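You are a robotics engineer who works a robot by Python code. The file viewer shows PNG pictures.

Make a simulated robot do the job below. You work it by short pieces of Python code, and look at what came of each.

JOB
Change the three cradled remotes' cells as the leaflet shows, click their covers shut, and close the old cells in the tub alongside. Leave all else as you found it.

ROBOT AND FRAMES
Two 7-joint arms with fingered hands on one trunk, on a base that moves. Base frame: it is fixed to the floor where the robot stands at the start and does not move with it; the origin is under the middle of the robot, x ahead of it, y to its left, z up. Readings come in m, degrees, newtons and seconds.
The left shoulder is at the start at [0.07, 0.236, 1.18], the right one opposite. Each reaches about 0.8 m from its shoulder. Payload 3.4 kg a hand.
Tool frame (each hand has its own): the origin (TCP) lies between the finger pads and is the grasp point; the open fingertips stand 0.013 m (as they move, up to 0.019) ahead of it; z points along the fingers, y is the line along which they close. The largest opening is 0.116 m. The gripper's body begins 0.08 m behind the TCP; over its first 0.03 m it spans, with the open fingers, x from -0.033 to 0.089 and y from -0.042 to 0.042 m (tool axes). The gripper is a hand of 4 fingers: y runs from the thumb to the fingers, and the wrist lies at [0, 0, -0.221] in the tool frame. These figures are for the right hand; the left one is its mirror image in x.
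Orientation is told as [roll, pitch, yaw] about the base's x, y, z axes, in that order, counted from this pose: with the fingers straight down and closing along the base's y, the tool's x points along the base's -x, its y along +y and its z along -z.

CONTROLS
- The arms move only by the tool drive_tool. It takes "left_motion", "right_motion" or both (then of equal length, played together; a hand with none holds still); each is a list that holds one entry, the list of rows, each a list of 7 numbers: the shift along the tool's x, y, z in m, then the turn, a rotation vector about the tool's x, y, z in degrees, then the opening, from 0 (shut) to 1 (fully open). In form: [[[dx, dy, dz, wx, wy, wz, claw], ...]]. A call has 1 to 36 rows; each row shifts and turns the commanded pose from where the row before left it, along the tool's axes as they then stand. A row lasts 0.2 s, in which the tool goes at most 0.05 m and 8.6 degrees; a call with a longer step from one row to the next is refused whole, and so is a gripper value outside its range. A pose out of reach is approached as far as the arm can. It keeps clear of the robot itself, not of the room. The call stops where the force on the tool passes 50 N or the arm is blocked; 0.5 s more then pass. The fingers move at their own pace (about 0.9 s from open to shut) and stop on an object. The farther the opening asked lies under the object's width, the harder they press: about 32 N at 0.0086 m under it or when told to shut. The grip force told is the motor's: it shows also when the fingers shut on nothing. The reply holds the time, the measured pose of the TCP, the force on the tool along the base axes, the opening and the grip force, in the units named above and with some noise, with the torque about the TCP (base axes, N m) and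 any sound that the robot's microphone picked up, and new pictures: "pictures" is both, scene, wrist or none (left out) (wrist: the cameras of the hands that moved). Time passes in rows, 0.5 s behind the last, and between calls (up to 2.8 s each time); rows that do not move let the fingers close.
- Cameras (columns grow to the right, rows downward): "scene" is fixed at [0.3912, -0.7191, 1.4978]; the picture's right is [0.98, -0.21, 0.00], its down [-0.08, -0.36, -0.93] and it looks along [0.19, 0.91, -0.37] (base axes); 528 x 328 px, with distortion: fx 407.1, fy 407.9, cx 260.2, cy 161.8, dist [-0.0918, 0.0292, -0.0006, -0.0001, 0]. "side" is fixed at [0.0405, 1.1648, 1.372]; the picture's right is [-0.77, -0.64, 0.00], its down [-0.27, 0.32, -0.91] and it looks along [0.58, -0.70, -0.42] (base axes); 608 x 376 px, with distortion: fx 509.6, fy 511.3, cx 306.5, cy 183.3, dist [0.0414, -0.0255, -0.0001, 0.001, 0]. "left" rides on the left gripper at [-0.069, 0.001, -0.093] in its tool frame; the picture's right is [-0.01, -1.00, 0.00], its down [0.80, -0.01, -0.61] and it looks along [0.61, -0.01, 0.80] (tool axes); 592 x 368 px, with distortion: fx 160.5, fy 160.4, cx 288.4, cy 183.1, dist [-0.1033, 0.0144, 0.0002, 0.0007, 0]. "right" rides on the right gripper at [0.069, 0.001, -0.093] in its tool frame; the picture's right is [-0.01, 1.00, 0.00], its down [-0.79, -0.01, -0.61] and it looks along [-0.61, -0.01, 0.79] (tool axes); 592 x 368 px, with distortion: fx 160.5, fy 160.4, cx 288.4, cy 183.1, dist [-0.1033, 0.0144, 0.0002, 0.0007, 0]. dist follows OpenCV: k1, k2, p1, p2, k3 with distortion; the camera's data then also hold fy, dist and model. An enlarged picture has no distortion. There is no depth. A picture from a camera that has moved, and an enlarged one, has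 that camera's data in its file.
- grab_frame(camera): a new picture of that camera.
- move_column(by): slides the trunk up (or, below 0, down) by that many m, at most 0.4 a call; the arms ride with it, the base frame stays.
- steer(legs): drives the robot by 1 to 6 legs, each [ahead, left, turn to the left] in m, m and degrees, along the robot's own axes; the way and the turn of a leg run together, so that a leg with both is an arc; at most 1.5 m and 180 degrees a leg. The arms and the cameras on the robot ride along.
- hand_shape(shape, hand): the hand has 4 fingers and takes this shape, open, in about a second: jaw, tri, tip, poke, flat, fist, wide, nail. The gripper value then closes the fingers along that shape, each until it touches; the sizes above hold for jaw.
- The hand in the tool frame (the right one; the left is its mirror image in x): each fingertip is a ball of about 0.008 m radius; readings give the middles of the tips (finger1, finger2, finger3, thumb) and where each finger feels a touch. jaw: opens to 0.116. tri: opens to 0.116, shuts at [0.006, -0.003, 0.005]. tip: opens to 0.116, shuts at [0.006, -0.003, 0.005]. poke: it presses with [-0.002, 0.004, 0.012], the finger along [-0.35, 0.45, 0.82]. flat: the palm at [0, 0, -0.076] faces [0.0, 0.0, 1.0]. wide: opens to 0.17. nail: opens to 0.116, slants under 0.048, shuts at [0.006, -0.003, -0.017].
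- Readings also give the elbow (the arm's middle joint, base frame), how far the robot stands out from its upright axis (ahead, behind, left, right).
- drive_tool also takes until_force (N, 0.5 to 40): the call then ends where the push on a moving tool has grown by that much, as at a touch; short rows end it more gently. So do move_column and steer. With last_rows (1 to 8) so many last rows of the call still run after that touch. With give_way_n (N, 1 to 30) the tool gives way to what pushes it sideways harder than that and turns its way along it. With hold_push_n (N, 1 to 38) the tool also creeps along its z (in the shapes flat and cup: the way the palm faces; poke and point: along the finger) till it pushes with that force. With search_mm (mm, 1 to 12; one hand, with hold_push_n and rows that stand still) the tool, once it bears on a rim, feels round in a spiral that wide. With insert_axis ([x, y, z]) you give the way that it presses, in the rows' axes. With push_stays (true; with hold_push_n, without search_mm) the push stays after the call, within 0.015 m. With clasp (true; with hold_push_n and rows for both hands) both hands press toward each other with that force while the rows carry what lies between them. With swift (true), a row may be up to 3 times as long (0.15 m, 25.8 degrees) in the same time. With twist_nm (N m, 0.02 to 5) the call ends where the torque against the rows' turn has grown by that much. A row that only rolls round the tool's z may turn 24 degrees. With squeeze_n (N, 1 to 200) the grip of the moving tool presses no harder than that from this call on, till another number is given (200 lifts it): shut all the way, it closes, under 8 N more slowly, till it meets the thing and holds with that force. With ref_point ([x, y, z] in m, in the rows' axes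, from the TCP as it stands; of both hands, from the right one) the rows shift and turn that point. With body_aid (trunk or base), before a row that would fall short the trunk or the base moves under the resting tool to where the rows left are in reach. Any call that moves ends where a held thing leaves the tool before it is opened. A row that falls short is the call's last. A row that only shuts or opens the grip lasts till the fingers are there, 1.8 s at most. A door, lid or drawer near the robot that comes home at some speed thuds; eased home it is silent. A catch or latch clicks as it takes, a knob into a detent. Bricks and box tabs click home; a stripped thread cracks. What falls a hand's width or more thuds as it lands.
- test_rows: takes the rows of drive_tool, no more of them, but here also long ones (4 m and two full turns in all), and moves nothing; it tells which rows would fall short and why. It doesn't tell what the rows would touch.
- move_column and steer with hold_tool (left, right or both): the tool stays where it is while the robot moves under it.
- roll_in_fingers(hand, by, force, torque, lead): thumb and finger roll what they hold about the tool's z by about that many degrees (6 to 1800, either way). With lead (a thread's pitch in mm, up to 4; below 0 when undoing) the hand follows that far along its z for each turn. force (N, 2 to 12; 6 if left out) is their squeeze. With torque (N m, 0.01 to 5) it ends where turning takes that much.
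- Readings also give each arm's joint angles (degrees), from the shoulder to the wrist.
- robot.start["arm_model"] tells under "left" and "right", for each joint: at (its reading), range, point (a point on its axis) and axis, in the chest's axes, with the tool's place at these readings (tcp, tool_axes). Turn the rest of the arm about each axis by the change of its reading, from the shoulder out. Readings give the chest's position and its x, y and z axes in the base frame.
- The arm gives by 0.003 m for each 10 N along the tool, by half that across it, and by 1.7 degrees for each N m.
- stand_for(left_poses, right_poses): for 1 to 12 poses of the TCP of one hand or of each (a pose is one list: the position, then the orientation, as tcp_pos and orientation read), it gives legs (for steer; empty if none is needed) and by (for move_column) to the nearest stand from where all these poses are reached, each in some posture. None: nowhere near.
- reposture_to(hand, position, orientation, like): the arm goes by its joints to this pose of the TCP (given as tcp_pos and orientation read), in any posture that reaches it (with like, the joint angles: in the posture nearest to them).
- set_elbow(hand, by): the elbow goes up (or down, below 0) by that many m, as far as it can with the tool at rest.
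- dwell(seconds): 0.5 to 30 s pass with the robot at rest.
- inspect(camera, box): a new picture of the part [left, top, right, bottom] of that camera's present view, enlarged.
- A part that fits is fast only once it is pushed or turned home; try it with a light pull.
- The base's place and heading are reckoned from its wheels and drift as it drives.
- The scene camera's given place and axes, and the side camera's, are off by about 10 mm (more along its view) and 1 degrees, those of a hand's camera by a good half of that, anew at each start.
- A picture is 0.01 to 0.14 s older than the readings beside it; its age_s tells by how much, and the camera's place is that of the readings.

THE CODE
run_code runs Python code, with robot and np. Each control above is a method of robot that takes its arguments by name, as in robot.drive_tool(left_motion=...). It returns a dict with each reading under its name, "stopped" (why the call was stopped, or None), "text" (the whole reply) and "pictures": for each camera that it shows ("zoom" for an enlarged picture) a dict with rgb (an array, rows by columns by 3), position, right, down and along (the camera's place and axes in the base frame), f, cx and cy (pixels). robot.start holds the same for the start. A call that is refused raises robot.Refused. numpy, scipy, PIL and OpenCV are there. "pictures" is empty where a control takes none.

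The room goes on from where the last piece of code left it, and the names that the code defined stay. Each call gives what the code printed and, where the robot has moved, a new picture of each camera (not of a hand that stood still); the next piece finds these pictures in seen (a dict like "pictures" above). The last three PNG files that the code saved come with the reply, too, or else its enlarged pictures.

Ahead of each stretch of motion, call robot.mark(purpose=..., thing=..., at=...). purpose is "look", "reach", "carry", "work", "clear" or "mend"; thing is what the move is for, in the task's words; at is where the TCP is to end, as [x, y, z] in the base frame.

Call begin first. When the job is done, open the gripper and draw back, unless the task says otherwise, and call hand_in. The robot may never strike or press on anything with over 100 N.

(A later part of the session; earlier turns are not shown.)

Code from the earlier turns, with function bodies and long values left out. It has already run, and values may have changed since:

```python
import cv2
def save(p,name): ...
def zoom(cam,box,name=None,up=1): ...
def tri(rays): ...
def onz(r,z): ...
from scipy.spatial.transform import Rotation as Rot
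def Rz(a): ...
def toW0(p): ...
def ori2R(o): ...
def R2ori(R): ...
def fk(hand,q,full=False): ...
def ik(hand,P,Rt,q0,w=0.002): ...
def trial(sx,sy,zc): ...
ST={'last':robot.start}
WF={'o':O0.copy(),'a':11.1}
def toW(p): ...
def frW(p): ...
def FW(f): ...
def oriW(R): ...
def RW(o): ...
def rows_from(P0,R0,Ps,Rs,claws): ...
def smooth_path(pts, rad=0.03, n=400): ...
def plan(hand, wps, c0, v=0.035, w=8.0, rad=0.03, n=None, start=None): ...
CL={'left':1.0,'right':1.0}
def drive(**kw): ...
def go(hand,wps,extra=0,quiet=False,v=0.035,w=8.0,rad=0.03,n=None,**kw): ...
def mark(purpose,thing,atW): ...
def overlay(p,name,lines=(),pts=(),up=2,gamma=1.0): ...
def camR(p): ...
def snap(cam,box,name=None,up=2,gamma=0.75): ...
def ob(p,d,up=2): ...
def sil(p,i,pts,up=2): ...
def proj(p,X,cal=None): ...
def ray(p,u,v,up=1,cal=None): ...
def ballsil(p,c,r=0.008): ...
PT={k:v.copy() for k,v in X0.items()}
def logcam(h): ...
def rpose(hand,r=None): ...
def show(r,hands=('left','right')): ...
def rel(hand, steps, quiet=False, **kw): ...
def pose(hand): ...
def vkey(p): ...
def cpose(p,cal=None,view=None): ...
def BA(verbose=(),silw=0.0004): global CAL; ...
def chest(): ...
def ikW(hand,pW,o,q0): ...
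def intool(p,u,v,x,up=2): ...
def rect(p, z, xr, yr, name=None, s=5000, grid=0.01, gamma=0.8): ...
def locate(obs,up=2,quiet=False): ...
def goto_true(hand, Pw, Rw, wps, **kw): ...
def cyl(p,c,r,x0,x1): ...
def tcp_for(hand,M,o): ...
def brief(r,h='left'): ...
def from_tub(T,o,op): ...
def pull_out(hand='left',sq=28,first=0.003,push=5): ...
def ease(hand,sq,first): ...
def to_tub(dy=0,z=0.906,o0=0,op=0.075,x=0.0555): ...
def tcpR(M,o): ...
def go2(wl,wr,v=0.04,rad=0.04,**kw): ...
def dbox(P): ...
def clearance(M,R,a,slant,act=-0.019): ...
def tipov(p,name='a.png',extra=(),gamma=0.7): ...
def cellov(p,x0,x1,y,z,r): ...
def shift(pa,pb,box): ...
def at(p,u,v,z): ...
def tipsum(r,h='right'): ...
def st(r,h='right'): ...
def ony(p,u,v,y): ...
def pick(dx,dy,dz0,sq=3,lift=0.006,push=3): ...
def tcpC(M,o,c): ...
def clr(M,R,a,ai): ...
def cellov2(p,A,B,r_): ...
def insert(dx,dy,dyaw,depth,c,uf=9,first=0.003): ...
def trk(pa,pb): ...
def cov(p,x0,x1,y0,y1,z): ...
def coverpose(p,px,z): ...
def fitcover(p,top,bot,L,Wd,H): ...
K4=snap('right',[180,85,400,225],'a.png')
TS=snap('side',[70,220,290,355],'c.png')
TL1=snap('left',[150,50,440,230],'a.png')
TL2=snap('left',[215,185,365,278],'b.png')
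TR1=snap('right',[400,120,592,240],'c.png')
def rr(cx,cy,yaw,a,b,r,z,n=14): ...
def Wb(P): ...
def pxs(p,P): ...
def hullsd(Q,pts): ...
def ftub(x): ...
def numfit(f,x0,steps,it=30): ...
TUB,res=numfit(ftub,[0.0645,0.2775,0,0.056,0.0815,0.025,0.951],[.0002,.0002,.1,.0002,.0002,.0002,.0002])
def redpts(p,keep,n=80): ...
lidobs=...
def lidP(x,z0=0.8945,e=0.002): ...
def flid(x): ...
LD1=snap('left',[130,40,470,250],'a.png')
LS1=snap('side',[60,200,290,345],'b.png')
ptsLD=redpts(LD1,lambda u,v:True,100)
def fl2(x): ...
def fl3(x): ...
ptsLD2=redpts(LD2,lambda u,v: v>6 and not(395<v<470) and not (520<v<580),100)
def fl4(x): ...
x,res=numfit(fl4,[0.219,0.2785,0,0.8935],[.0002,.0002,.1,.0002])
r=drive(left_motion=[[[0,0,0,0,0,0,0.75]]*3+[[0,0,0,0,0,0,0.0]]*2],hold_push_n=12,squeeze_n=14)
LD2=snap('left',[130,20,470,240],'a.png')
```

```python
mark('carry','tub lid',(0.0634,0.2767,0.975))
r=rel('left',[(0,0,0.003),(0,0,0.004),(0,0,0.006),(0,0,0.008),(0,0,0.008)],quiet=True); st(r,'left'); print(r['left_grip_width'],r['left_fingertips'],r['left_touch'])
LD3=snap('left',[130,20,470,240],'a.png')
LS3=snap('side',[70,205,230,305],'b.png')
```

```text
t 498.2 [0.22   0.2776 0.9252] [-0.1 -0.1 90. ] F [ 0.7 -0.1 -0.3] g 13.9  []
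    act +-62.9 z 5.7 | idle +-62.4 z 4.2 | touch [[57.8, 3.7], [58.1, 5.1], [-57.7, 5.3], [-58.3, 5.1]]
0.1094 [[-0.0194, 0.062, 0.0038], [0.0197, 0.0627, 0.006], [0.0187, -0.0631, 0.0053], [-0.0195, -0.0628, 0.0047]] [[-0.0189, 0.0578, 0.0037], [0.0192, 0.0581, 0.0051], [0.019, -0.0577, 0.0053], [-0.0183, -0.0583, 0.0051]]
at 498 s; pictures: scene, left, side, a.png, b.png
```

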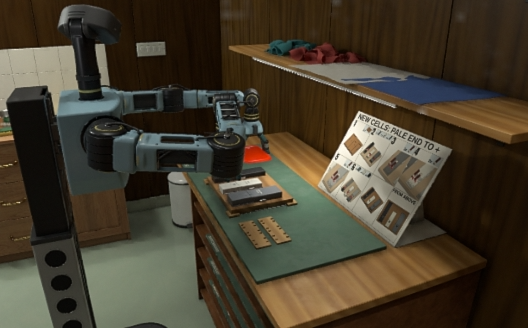

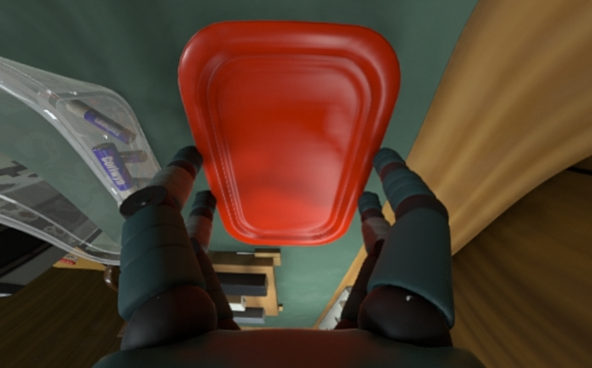

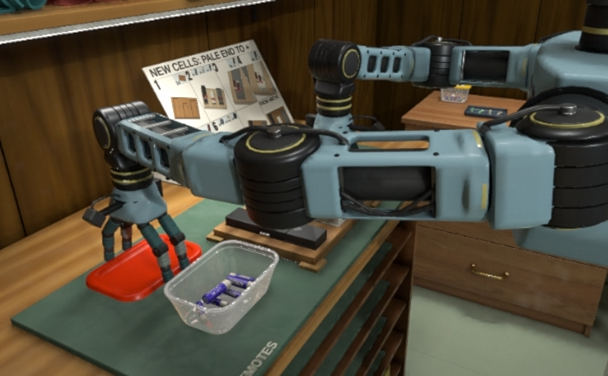

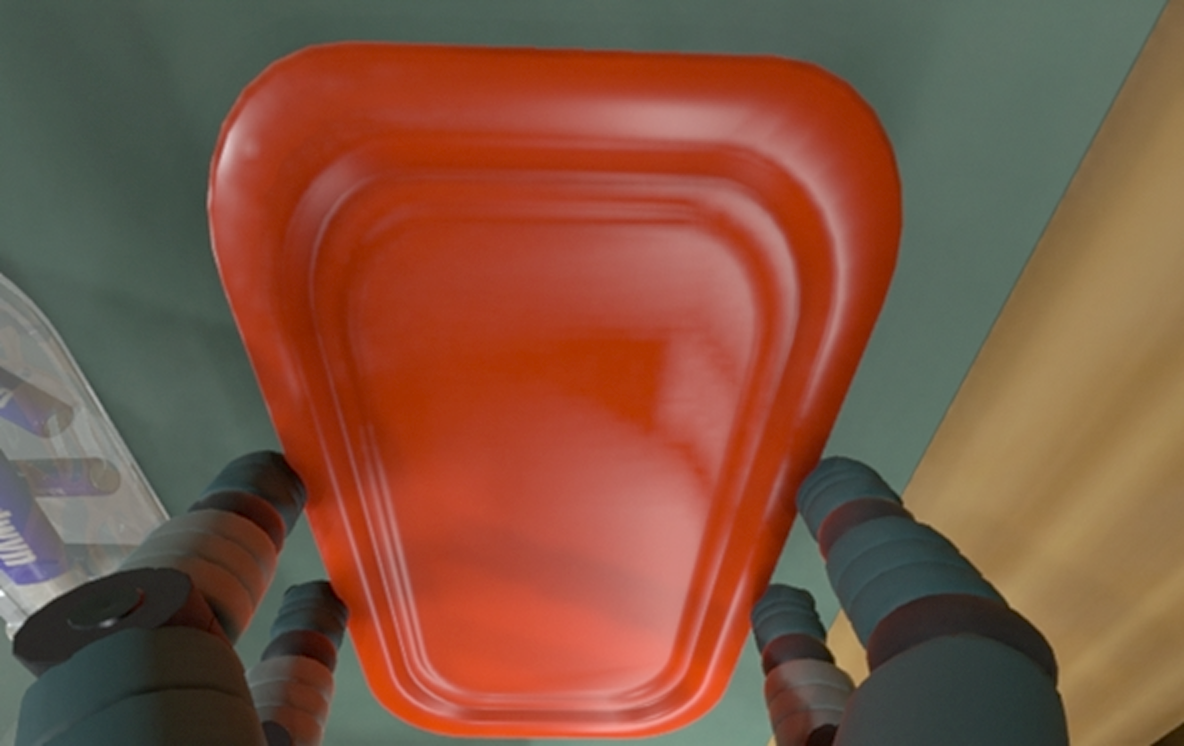

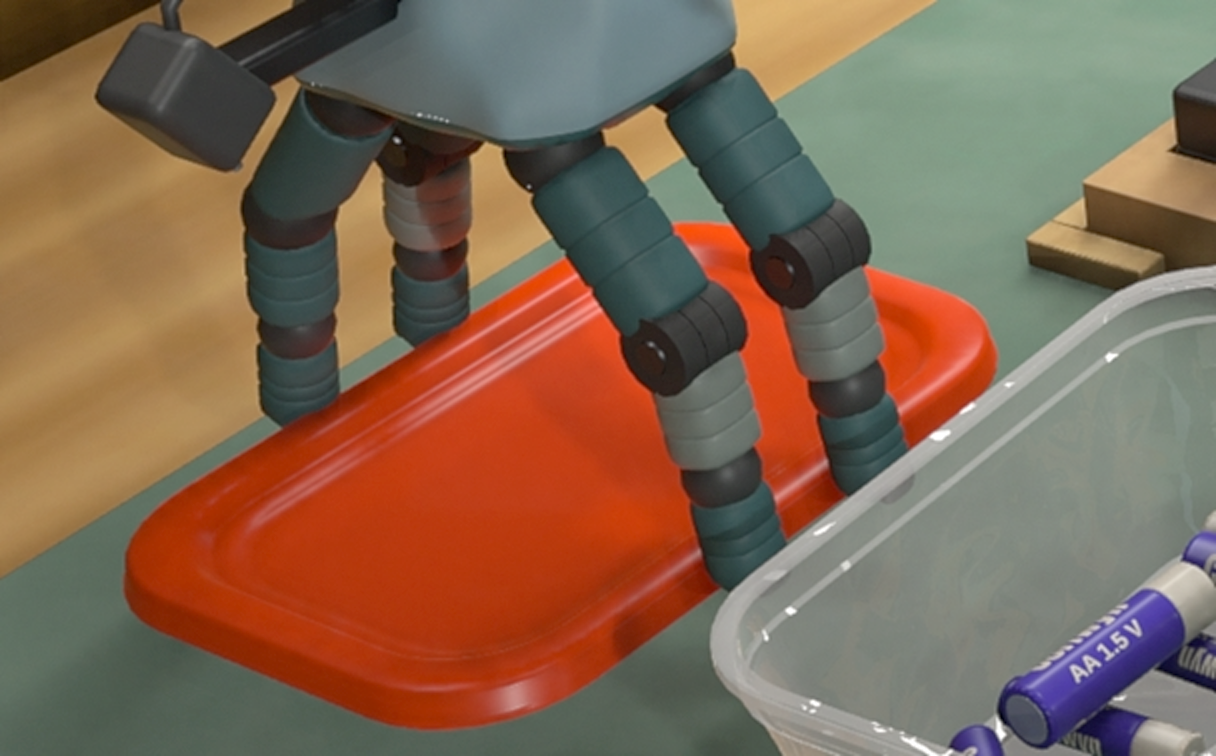

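```python
r=go('left',[((0.219,0.2776,0.978),90,0),((0.15,0.277,0.982),90.5,0),((0.0645,0.2765,0.981),91.4,0),((0.0645,0.2765,0.974),91.4,0)],quiet=True,extra=1,v=0.025,rad=0.015); st(r,'left'); print(r['left_grip_width'],r['left_touch'])
LD4=snap('left',[130,20,470,240],'a.png')
LS4=snap('side',[140,205,310,312],'b.png')
LR4=snap('right',[400,120,592,240],'c.png')
```

```text
t 500.7 [0.0792 0.2761 0.9831] [-0.3 -0.  91. ] F [-0.4  0.5  0.5] g 0.1 stopped in row 11 (left hand): the held thing left the tool; []
    act +-42.8 z 4.3 | idle +-40.3 z 5.2 | touch [None, None, None, None]
Traceback (most recent call last):
  File "code211", line 1, in <module>
    r=go('left',[((0.219,0.2776,0.978),90,0),((0.15,0.277,0.982),90.5,0),((0.0645,0.2765,0.981),91.4,0),((0.0645,0.2765,0.974),91.4,0)],quiet=True,extra=1,v=0.025,rad=0.015); st(r,'left'); print(r['left_grip_width'],r['left_touch'])
                                                                                                                                                                                                                        ~^^^^^^^^^^^^^^
KeyError: 'left_touch'
at 502 s; pictures: scene, left, side
```

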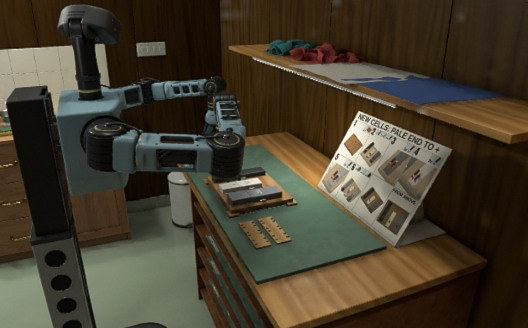

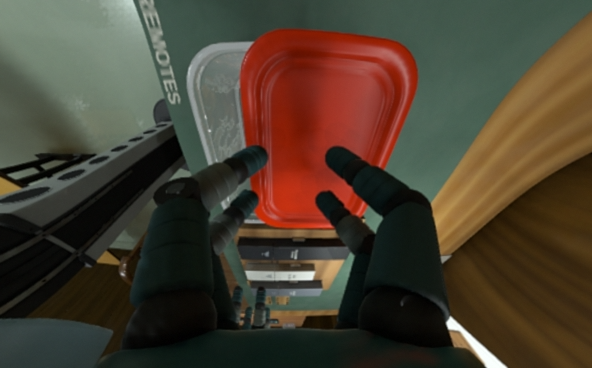

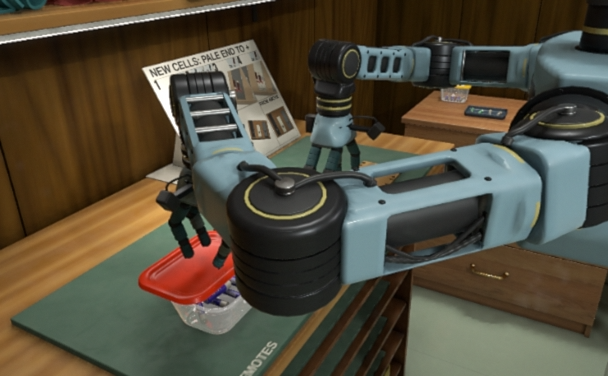

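```python
print(r['text'][:300]); 
LD4=snap('left',[130,10,470,240],'a.png')
LS4=snap('side',[125,220,305,345],'b.png')
LR4=snap('right',[400,120,592,240],'c.png')
```

```text
time: 500.7
left_tcp_pos: [0.5413, 0.7569, 0.9839]
left_orientation: [-0.2, -0.1, 101.9]
left_force: [-0.5, 0.4, 0.5]
left_torque: [0.02, 0.03, 0.02]
left_grip_width: 0.0721
left_grasp_force: 0.1
left_shape: wide
left_fingertips: [[-0.0189, 0.033, 0.005], [0.0191, 0.0433, 0.0048], [0.0188, -0.0423,
at 503 s; pictures: a.png, b.png, c.png
```

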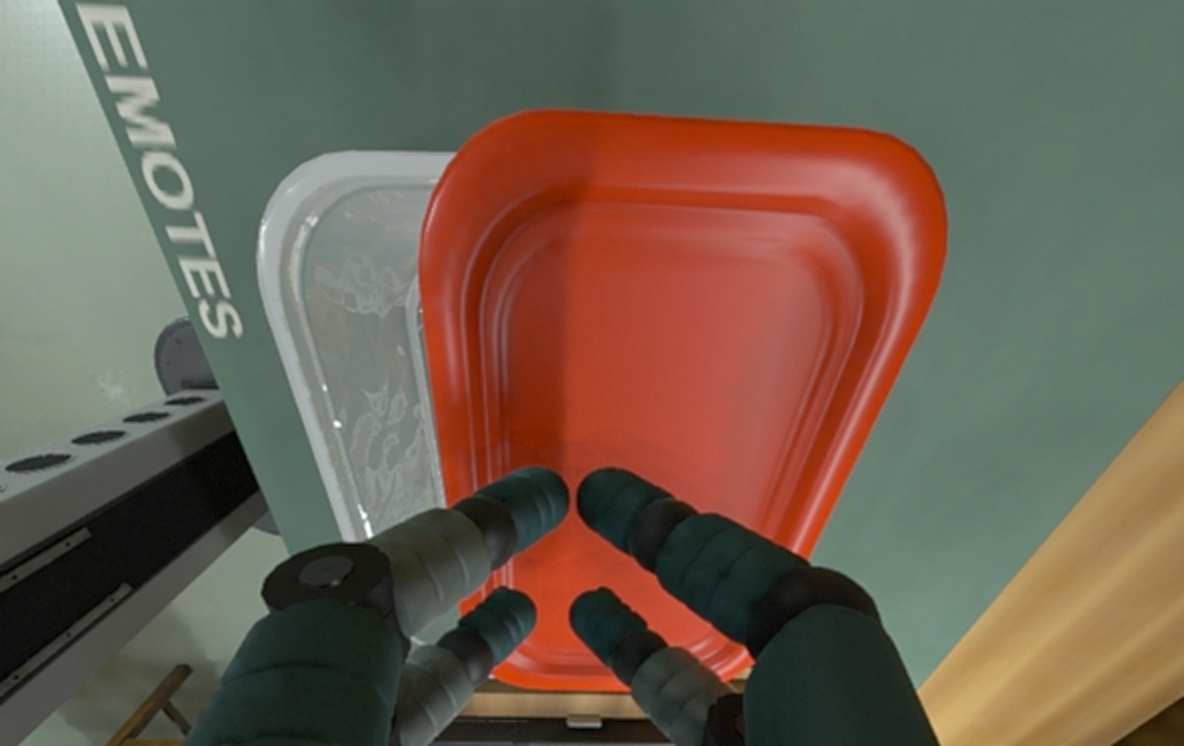

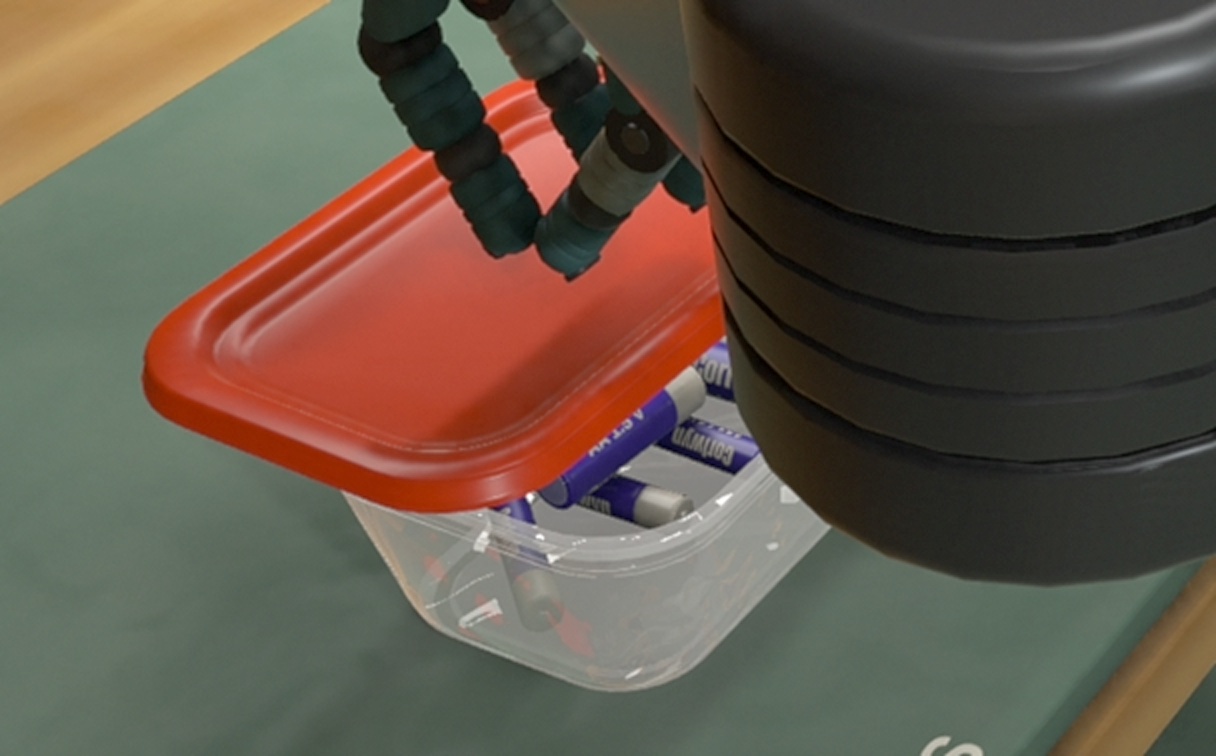

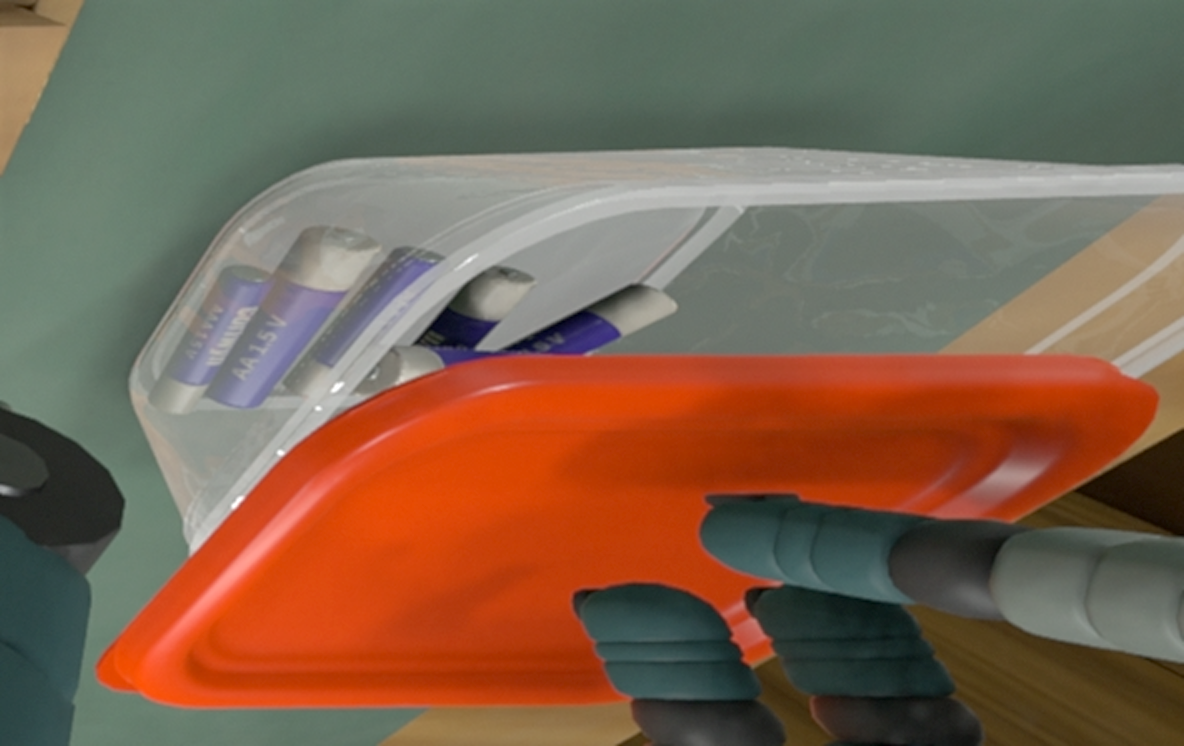

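```python
LD5=snap('left',[215,205,365,298],'a.png')
```

```text
at 503 s; pictures: a.png
```

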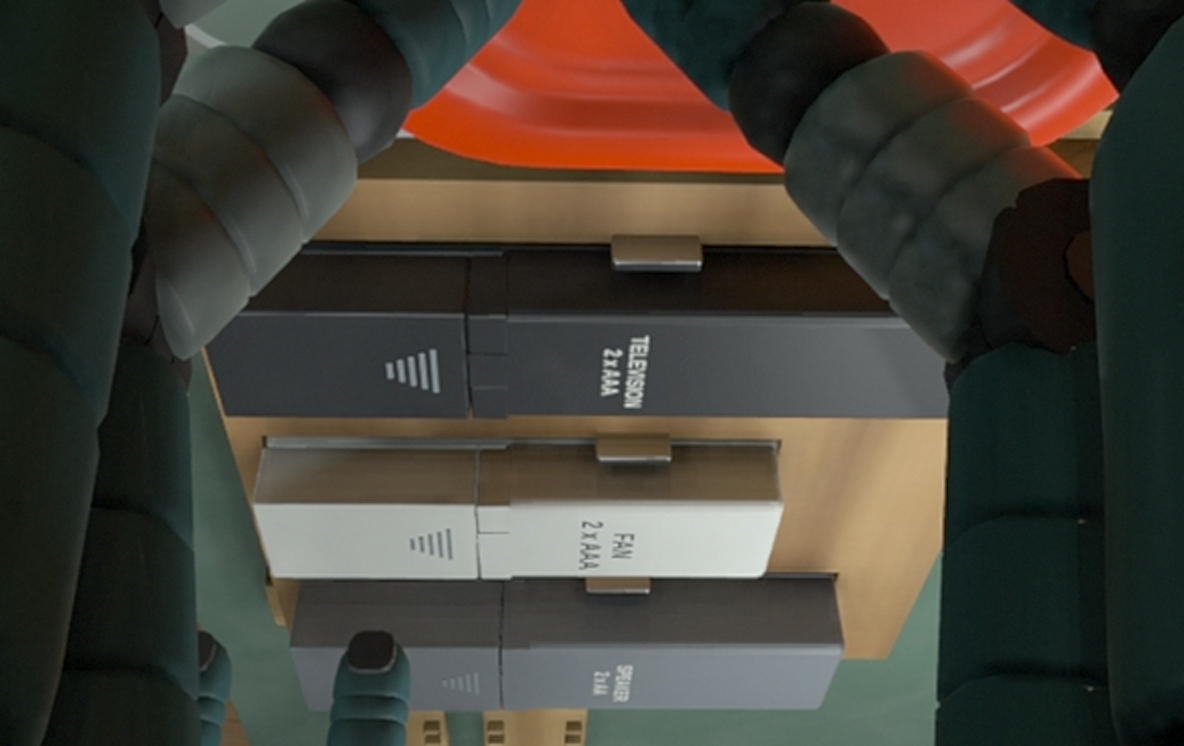

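```python
PwL,RwL=locate([(LD5,{'fan_nl':(252,503),'fan_fl':(784,503),'fan_fr':(766,577),'fan_nr':(273,578),'fan_pl':(264,436),'tv_nr':(226,416),'sp_nl':(290,647),'sp_fl':(845,645),'sp_fr':(821,709),'cr_fr':(889,658)})])
cpose(LD4); cpose(LR4); print(LD4['vk'],LD5['vk'],LR4['vk'],K4['vk'])
def lid6(x,a=0.0585,b=0.0849,H=0.0085):
    P=lidP([0,0,0,a,b,0.03,H],z0=0); R=Rot.from_euler('xyz',[x[4],x[5],x[3]],degrees=True).as_matrix(); return P@R.T+x[:3]
o4=[(LD4,redpts(LD4,lambda u,v: v<480 or (u>800 and v<550),60)),(LS4,redpts(LS4,lambda u,v: (u<400 or v>345) and u<690,50)),(LR4,redpts(LR4,lambda u,v: (v<490 and u<1100) or (u<600 and u>170),60))]
def f6(x,obs=None):
    return np.concatenate([hullsd(pxs(p,lid6(x)),pts) for p,pts in (obs or o4)])
X6,res=numfit(f6,[0.1,0.277,0.951,0,0,0],[.0002,.0002,.0002,.1,.1,.1]); print(X6.round(4),res.round(0))
def ovl(p,nm,x,tub=True):
    P=lid6(x); n=len(P)//3
    overlay(p,nm,lines=[proj(p,Wb(P[:n])),proj(p,Wb(P[n:2*n]))]+([proj(p,Wb(rr(*TUB)))] if tub else []),gamma=0.75)
ovl(LD4,'a.png',X6); ovl(LS4,'b.png',X6); ovl(LR4,'c.png',X6)
```

```text
shift mm [-4.14 -1.49  0.44] rot [ 0.2   0.08 -0.09] res [ 0.3  0.9  0.4  2.  -1.3 -0.4  1.1 -0.8 -1.1 -0.9 -0.1 -0.1  0.   0.8  0.8  1.9 -0.7 -1.5 -0.1 -2.2] 
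 true tcp [0.0759 0.2745 0.9827] ori [-0.3  -0.13 90.94]
('left', (np.float64(0.526), np.float64(0.825), np.float64(1.076))) ('left', (np.float64(0.526), np.float64(0.825), np.float64(1.076))) ('right', (np.float64(0.472), np.float64(0.46), np.float64(1.079))) ('right', (np.float64(0.471), np.float64(0.46), np.float64(1.079)))
[ 0.1018  0.2758  0.9503 -1.6247 -1.5679  0.7692] [  4.   1.  -1.  -2.  -1.  -2.  -2.  -1.  -1.  -0.  -0.   0.  -0.  -0.   0.   1.   2.   1.   2.  65.  87. 109. 152. 175. 194.   6.   5.   6.   6.   6.   6.
   6.   6.   6.   6.   6.   6.   5.   5.   4.   3.   2.   0.  -1.  -2.  -2.  -2.  -1.  -1.  -0.   1.   1.   2.   2.   3.   3.   4.   5.   5.   4.  -2.  -3.
  -3.  -3.  -3.  -4.  -4.  -5.  -4.  -5.  -5.  -6.  -6.  -8.  -9.  -9. -11. -13. -11.  -5.  -2.  -1.  -2.  -2.  -1.  -1.  -2.  -2.  -2.  -0.  -0.  -0.   0.
   1.   2.   2.   2.  -1.   3.   4.   0.   1.   0.   4.   2.   4.   2.  -0.   3.   3.  -4.  -2.  -4.  -5.  -4.  -1.  -0.  -1.  -1.  -0.   0.   1.   2.   3.
   4.   4.   3.   2.   1.   0.  -0.  -1.  -1.  -1.  -2.  -2.  -4.  -4.  -5.  -4.  -6.  -6.  -8.  49.  76. 102. 105. -17.  -6.  -0.   1.  -0.   1.   0.   0.
   0.   0.  -0.  -0.   1.   1.   1.   0.  -1.  -1.  -1.  -1.  -1.  -4.  -4.]
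at 503 s; pictures: a.png, b.png, c.png
```

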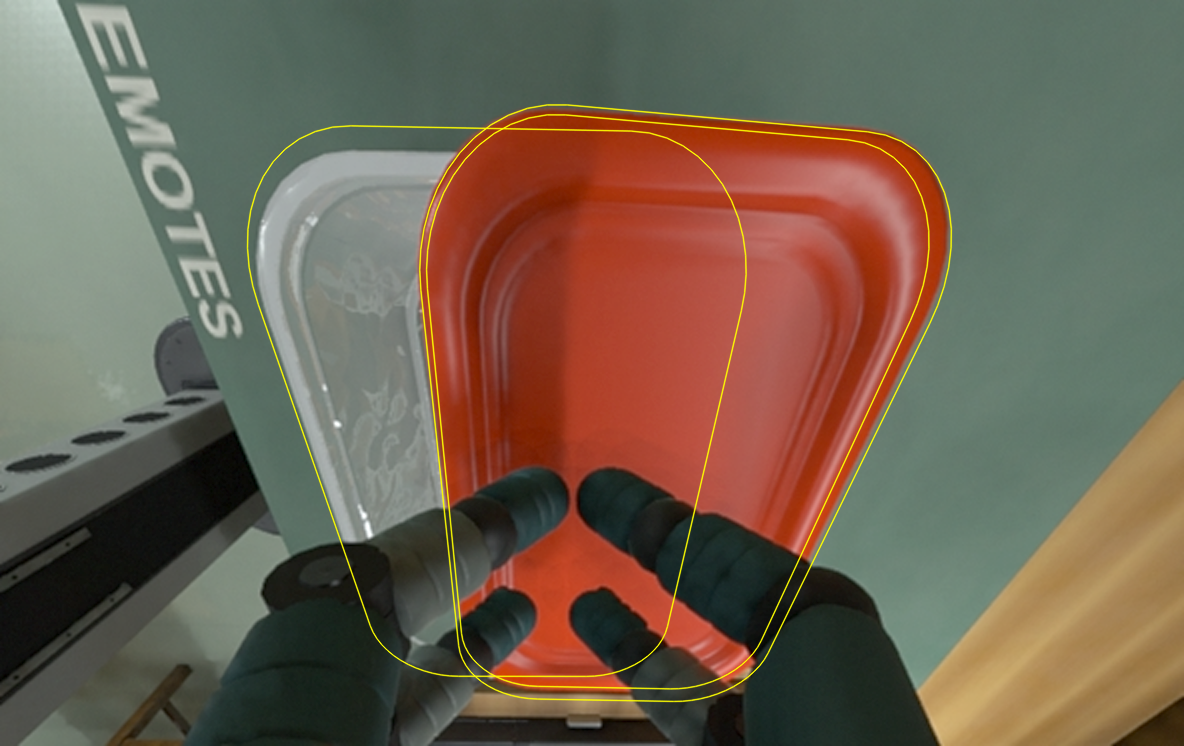

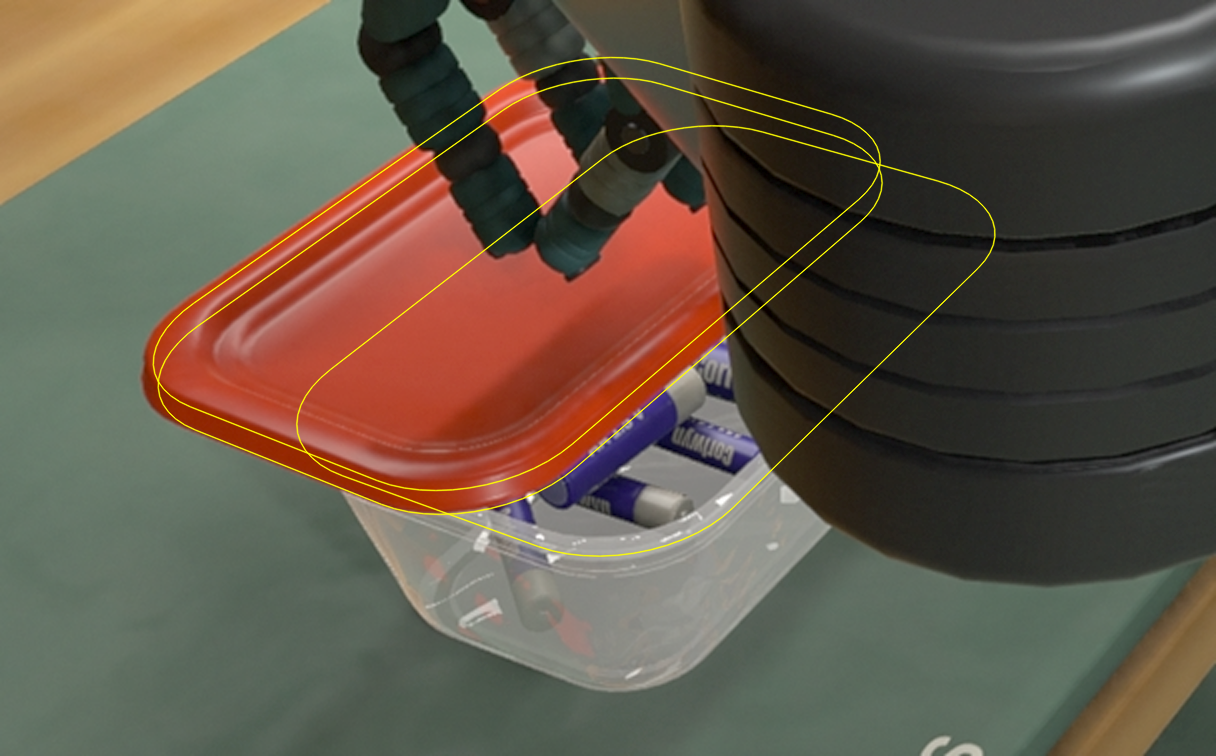

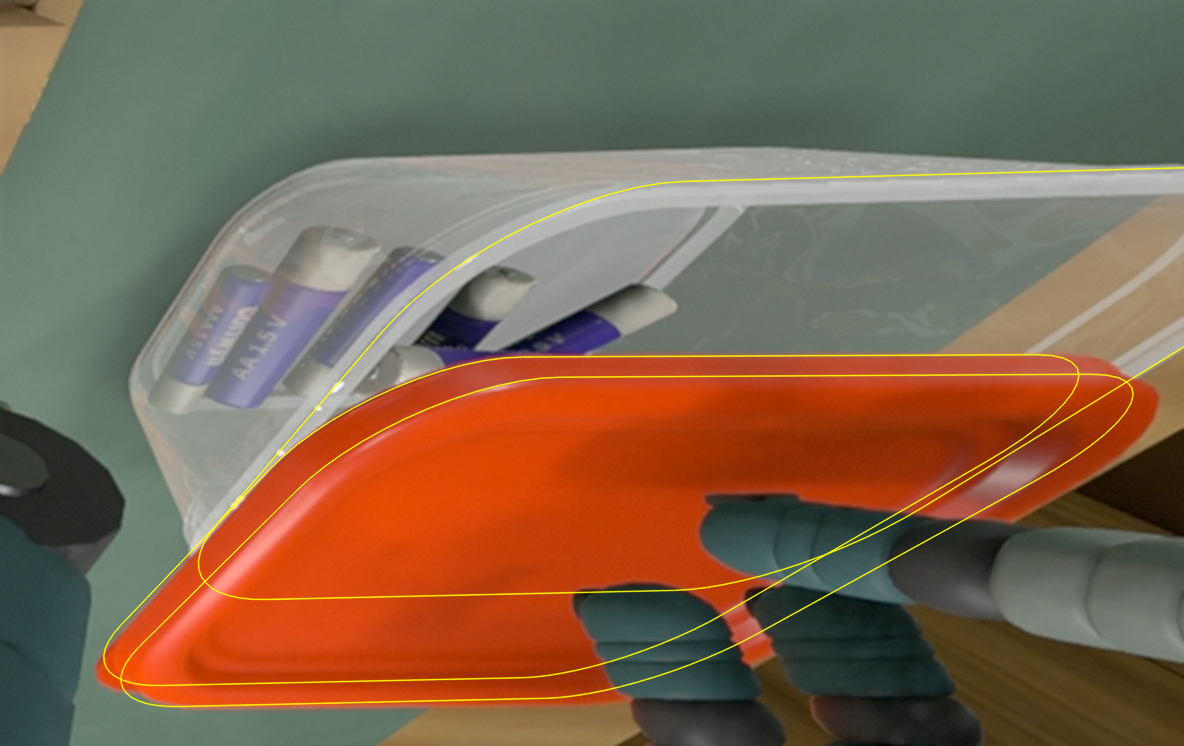

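```python
def rrfast(a,b,r,n=10):
    t=np.radians(np.linspace(0,90,n)); c,s=np.cos(t),np.sin(t)
    return np.vstack([np.c_[a-r+r*c,b-r+r*s],np.c_[-(a-r)-r*s,b-r+r*c],np.c_[-(a-r)-r*c,-(b-r)-r*s],np.c_[a-r+r*s,-(b-r)-r*c]])
def shape(levels,pose6):
    P=np.vstack([np.c_[rrfast(a,b,r),np.full(40,z)] for a,b,r,z in levels]); R=Rot.from_euler('xyz',[pose6[4],pose6[5],pose6[3]],degrees=True).as_matrix(); return P@R.T+pose6[:3]
def lidlev(a,b,r,H): return [(a,b,r,0),(a-0.0007,b-0.0007,r-0.0007,H-0.002),(a-0.0025,b-0.0025,r-0.0025,H)]
def tublev(a,b,r): return [(a-0.0007,b-0.0007,r-0.0007,0),(a,b,r,-0.001),(a,b,r,-0.002),(a-0.0007,b-0.0007,r-0.0007,-0.003)]
def sd(Q,pts):
    h=cv2.convexHull(Q.astype(np.float32),returnPoints=False)[:,0]; H_=Q[h]; E=np.roll(H_,-1,0)-H_; L=np.linalg.norm(E,axis=1); k=L>1e-6; H_,E,L=H_[k],E[k],L[k]
    N=np.c_[-E[:,1],E[:,0]]/L[:,None]; 
    if ((H_.mean(0)-H_)*N).sum(1).mean()<0: N=-N
    return (np.asarray(pts,float)@N.T-(H_*N).sum(1)).min(1)
def camE(p,e):
    o,M=cpose(p,None,{}); A=Rz(WF['a']); dR=Rot.from_rotvec(A@np.radians(e[3:])).as_matrix(); P=p['P'] if 'P' in p else o
    return P+A@e[:3]+dR@(o-P), dR@M
def pxe(p,e,Xw):
    o,M=camE(p,e); Y=(Wb(Xw)-o)@M
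    return (np.c_[p['cx']+p['f']*Y[:,0]/Y[:,2],p['cy']+p['f']*Y[:,1]/Y[:,2]]+0.5)*2-0.5
known={'TL':[(TL2,{'cr_nl':(82,238),'cr_fl':(934,241),'tv_pl':(138,297),'fan_pl':(203,490),'tv_nl':(122,353),'tv_fl':(889,356),'fan_fl':(669,543),'fan_fr':(661,617),'cr_fr':(801,715),'fan_nl':(189,545)})],
 'L4':[(LD5,{'fan_nl':(252,503),'fan_fl':(784,503),'fan_fr':(766,577),'fan_nr':(273,578),'fan_pl':(264,436),'tv_nr':(226,416),'sp_nl':(290,647),'sp_fl':(845,645),'sp_fr':(821,709),'cr_fr':(889,658)})],
 'R':[(K4,{'fan_fl':(632,724),'fan_fr':(483,727),'tv_pr':(872,216),'sp_pl':(225,224),'tv_pl':(1096,213),'fan_nl':(656,252),'fan_nr':(417,256),'tv_nl':(1137,246)})]}
tubo=[('TL',TL1,[(230,129),(350,129),(470,129),(530,142),(575,183),(597,235),(599,300),(596,430),(592,560),(585,606),(545,636),(470,640),(390,640),(340,629),(300,596),(200,385),(165,285),(154,215),(165,170),(190,141)]),
 ('R',TR1,[(186,540),(200,580),(240,597),(450,594),(680,588),(780,570),(900,505),(1050,418),(1170,352),(1170,163)]),
 ('S',LS1,[(548,470),(560,436),(620,386),(740,295),(820,233),(860,213),(910,208),(1000,228),(1100,256),(1138,278),(1148,308)]),
 ('L4',LD4,[(440,152),(400,151),(340,151),(300,163),(270,196),(257,245),(261,290),(290,385),(320,475),(340,530)])]
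o4=[('L4',LD4,redpts(LD4,lambda u,v: (v<480 and not(445<u<800 and v>300)) or (u>810 and v<550),50)),('S',LS4,redpts(LS4,lambda u,v: (u<400 or v>345) and u<690,40)),('R',LR4,redpts(LR4,lambda u,v: (v<480 and not(u>1090)) or (u<560 and u>170),40))]
o1=[('TL',TL1,lidobs[0][1][::2]),('S',TS,lidobs[1][1][::2]),('R',TR1,lidobs[2][1][::2]),('L1',LD1,ptsLD[::2])]
VN=['TL','L4','L1','R','S']
def unp(x): return dict(tub=x[:4],td=x[4:7],ld=x[7:11],l1=x[11:15],l4=x[15:21],**{v:x[21+6*i:27+6*i] for i,v in enumerate(VN)})
def fall(x):
    d=unp(x); res=[]
    T=shape(tublev(*d['td']),np.r_[d['tub'],0,0]); L1_=shape(lidlev(*d['ld']),np.r_[d['l1'],0,0]); L4_=shape(lidlev(*d['ld']),d['l4'])
    for v,p,pts in tubo: res.append(sd(pxe(p,d[v],T),pts))
    for v,p,pts in o1: res.append(sd(pxe(p,d[v],L1_),pts)*0.7)
    for v,p,pts in o4: res.append(sd(pxe(p,d[v],L4_),pts)*0.7)
    for v,obs in known.items():
        for p,dd in obs: res.append((pxe(p,d[v],np.array([toW(PT[k]) for k in dd]))-np.array(list(dd.values()))).ravel()*0.7)
    for v in VN: res.append(np.r_[d[v][:3]/0.002,d[v][3:]/0.2])
    return np.concatenate(res)
x0=np.r_[0.063,0.2767,0.950,0.9, 0.0565,0.082,0.029, 0.0588,0.0848,0.03,0.0085, 0.219,0.2785,0.8935,0, 0.102,0.277,0.950,-1,0,0, np.zeros(30)]
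m,dg=0.0002,0.05
steps=np.r_[m,m,m,dg,m,m,m,m,m,m,m,m,m,m,dg,m,m,m,dg,dg,dg,[m,m,m,dg,dg,dg]*5]
XB,res=numfit(fall,x0,steps,it=12); DB=unp(XB)
for k,v in DB.items(): print(k,v.round(4))
print(res.std(),np.sort(np.abs(res))[-10:].round(1))
def ov2(p,e,nm,shapes):
    Ls=[]
    for S in shapes:
        for i in range(0,len(S),40): Ls.append((pxe(p,e,np.vstack([S[i:i+40],S[i:i+1]]))+0.5)/2-0.5)
    overlay(p,nm,lines=Ls,gamma=0.75)
T=shape(tublev(*DB['td'])[1:2],np.r_[DB['tub'],0,0]); L4_=shape(lidlev(*DB['ld'])[:2],DB['l4'])
ov2(LD4,DB['L4'],'a.png',[T,L4_]); ov2(LS4,DB['S'],'b.png',[T,L4_]); ov2(LR4,DB['R'],'c.png',[T,L4_])
```

```text
tub [0.0631 0.2759 0.9505 0.8059]
td [0.057  0.0824 0.0292]
ld [0.0584 0.0843 0.0297 0.0079]
l1 [ 0.2193  0.278   0.8931 -0.5904]
l4 [ 0.1021  0.2795  0.9513 -1.0539 -0.1499 -0.2248]
TL [-0.0025  0.0003  0.0009  0.3997  0.1343 -0.3799]
L4 [-0.0032  0.0008  0.0026  0.4383  0.142  -0.2277]
L1 [-0.0027 -0.0003  0.0022  0.2466  0.0063 -0.0968]
R [ 0.0003  0.0006  0.0001  0.0304 -0.1674  0.0232]
S [ 0.0011  0.0002  0.0009  0.1921 -0.0706 -0.206 ]
1.0817126558881343 [2.8 3.1 3.1 3.4 3.4 3.5 4.9 5.6 7.2 8.9]
at 503 s; pictures: a.png, b.png, c.png
```

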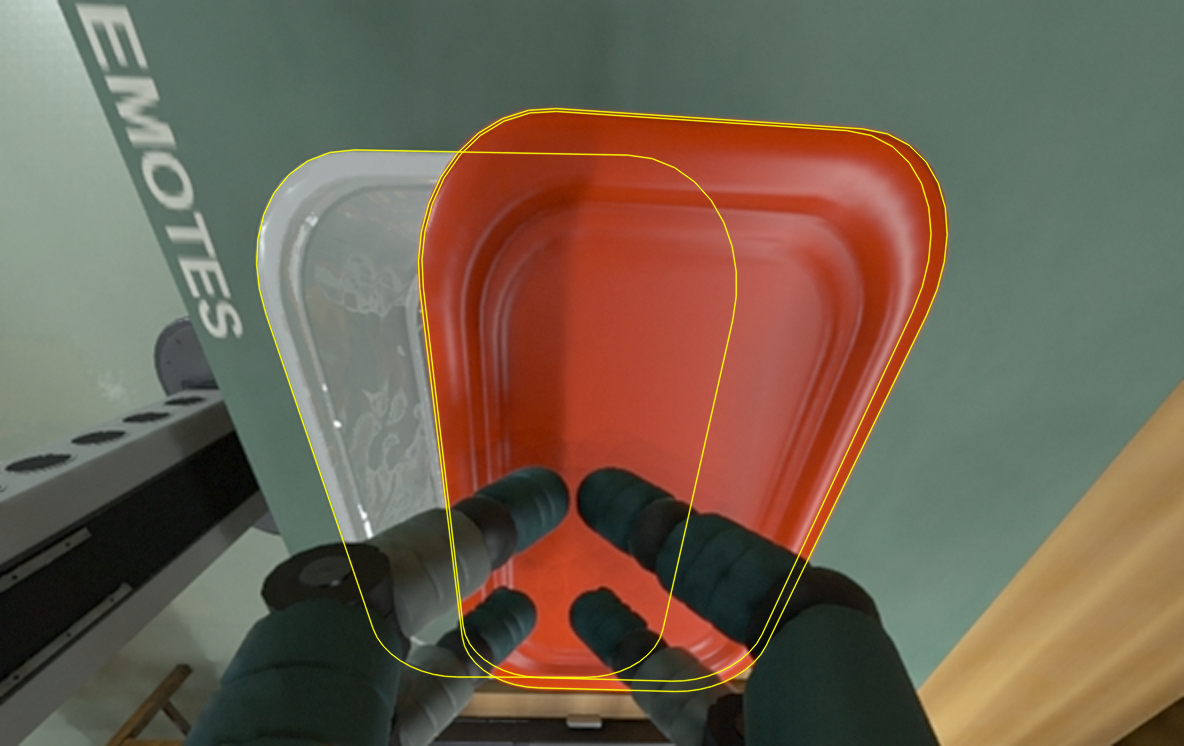

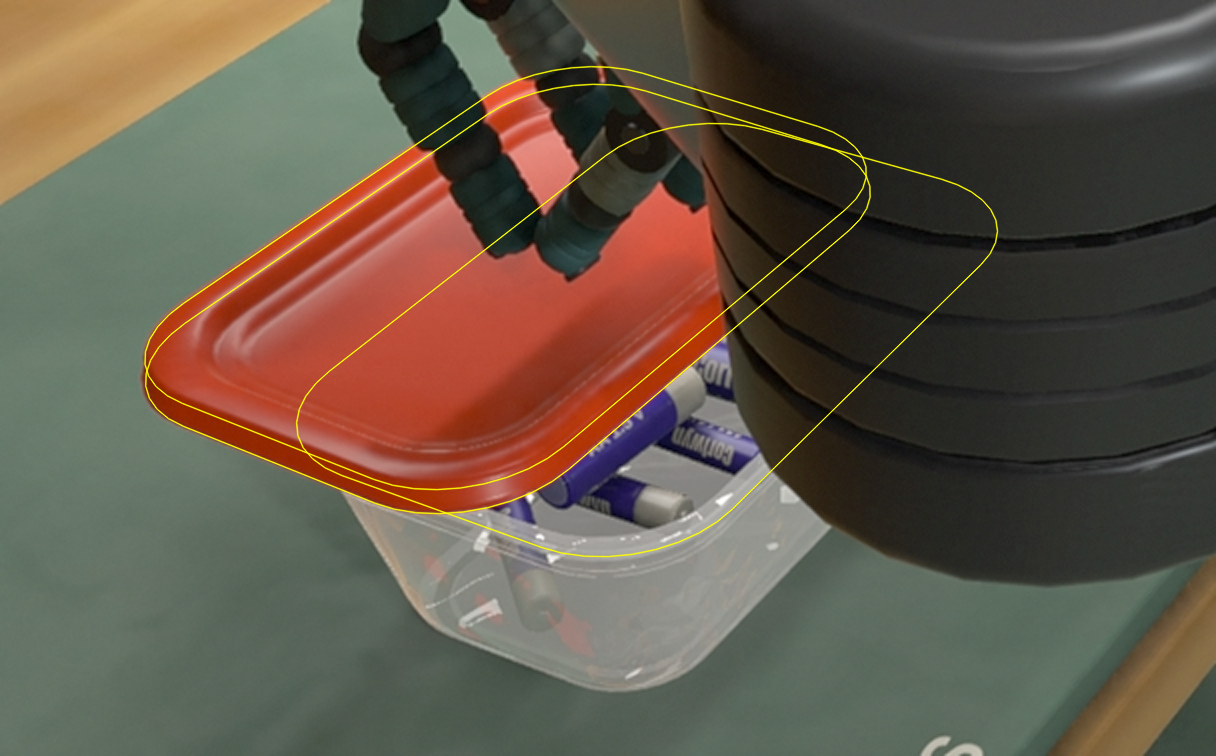

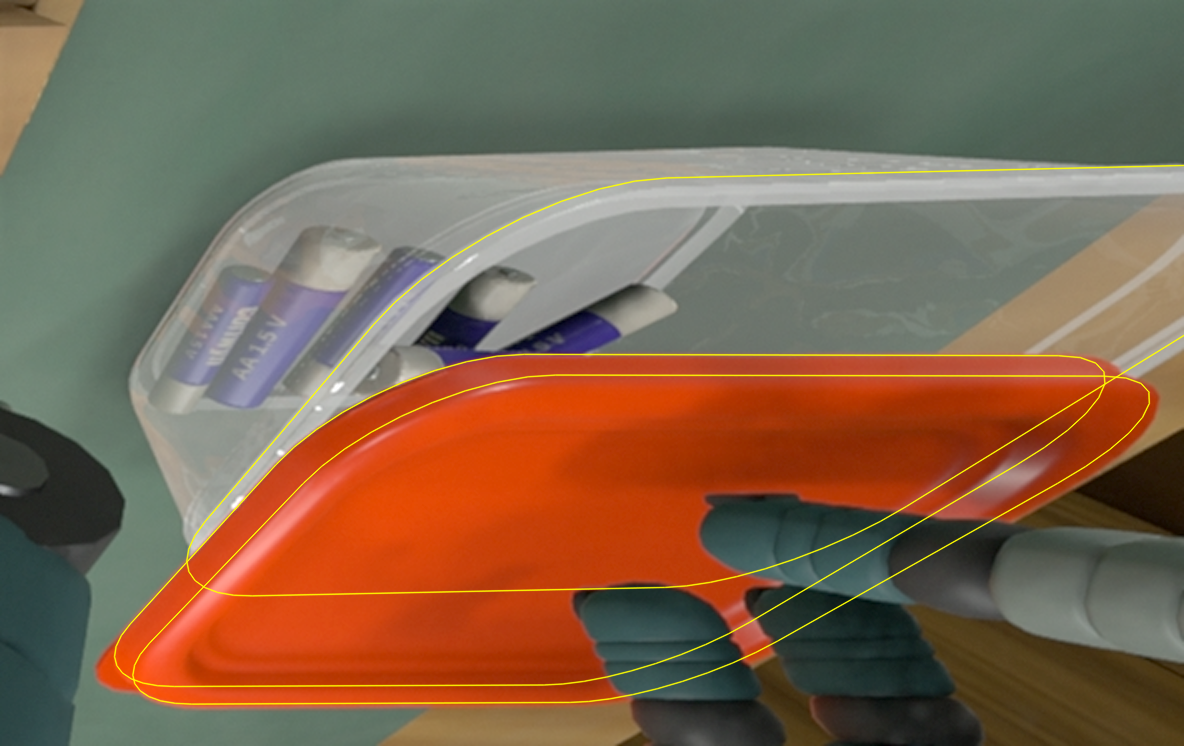

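```python
mark('mend','tub lid',(0.105,0.279,0.958))
ST['last'].update(robot.grab_frame(camera='left')) if False else None
CL['left']=0.0
P0,R0=pose('left'); print(toW(P0),oriW(R0))
r=drive(left_motion=[rows_from(P0,R0,[frW(p) for p in [(0.083,0.2765,0.983),(0.090,0.2772,0.983),(0.097,0.278,0.982),(0.103,0.2787,0.980),(0.105,0.2789,0.977),(0.105,0.2789,0.974),(0.105,0.2789,0.974)]],[RW(np.array([0,0,y])) for y in (90.8,90.3,89.8,89.3,89.2,89.2,89.2)],[0.8]*7)],squeeze_n=7); st(r,'left'); print(r['left_grip_width'])
LD6=snap('left',[130,10,470,240],'a.png')
LS6=snap('side',[125,220,305,345],'b.png')
LR6=snap('right',[400,120,592,240],'c.png')
```

```text
[0.0791 0.2761 0.9831] [-0.2877 -0.0136 91.0137]
t 505.4 [0.1055 0.2788 0.9751] [-0.   0.1 89.4] F [0.4 0.  0.1] g 0.1  []
    act +-76.2 z -0.6 | idle +-76.0 z -1.2 | touch [None, None, None, None]
0.135
at 505 s; pictures: scene, left, side, a.png, b.png, c.png
```

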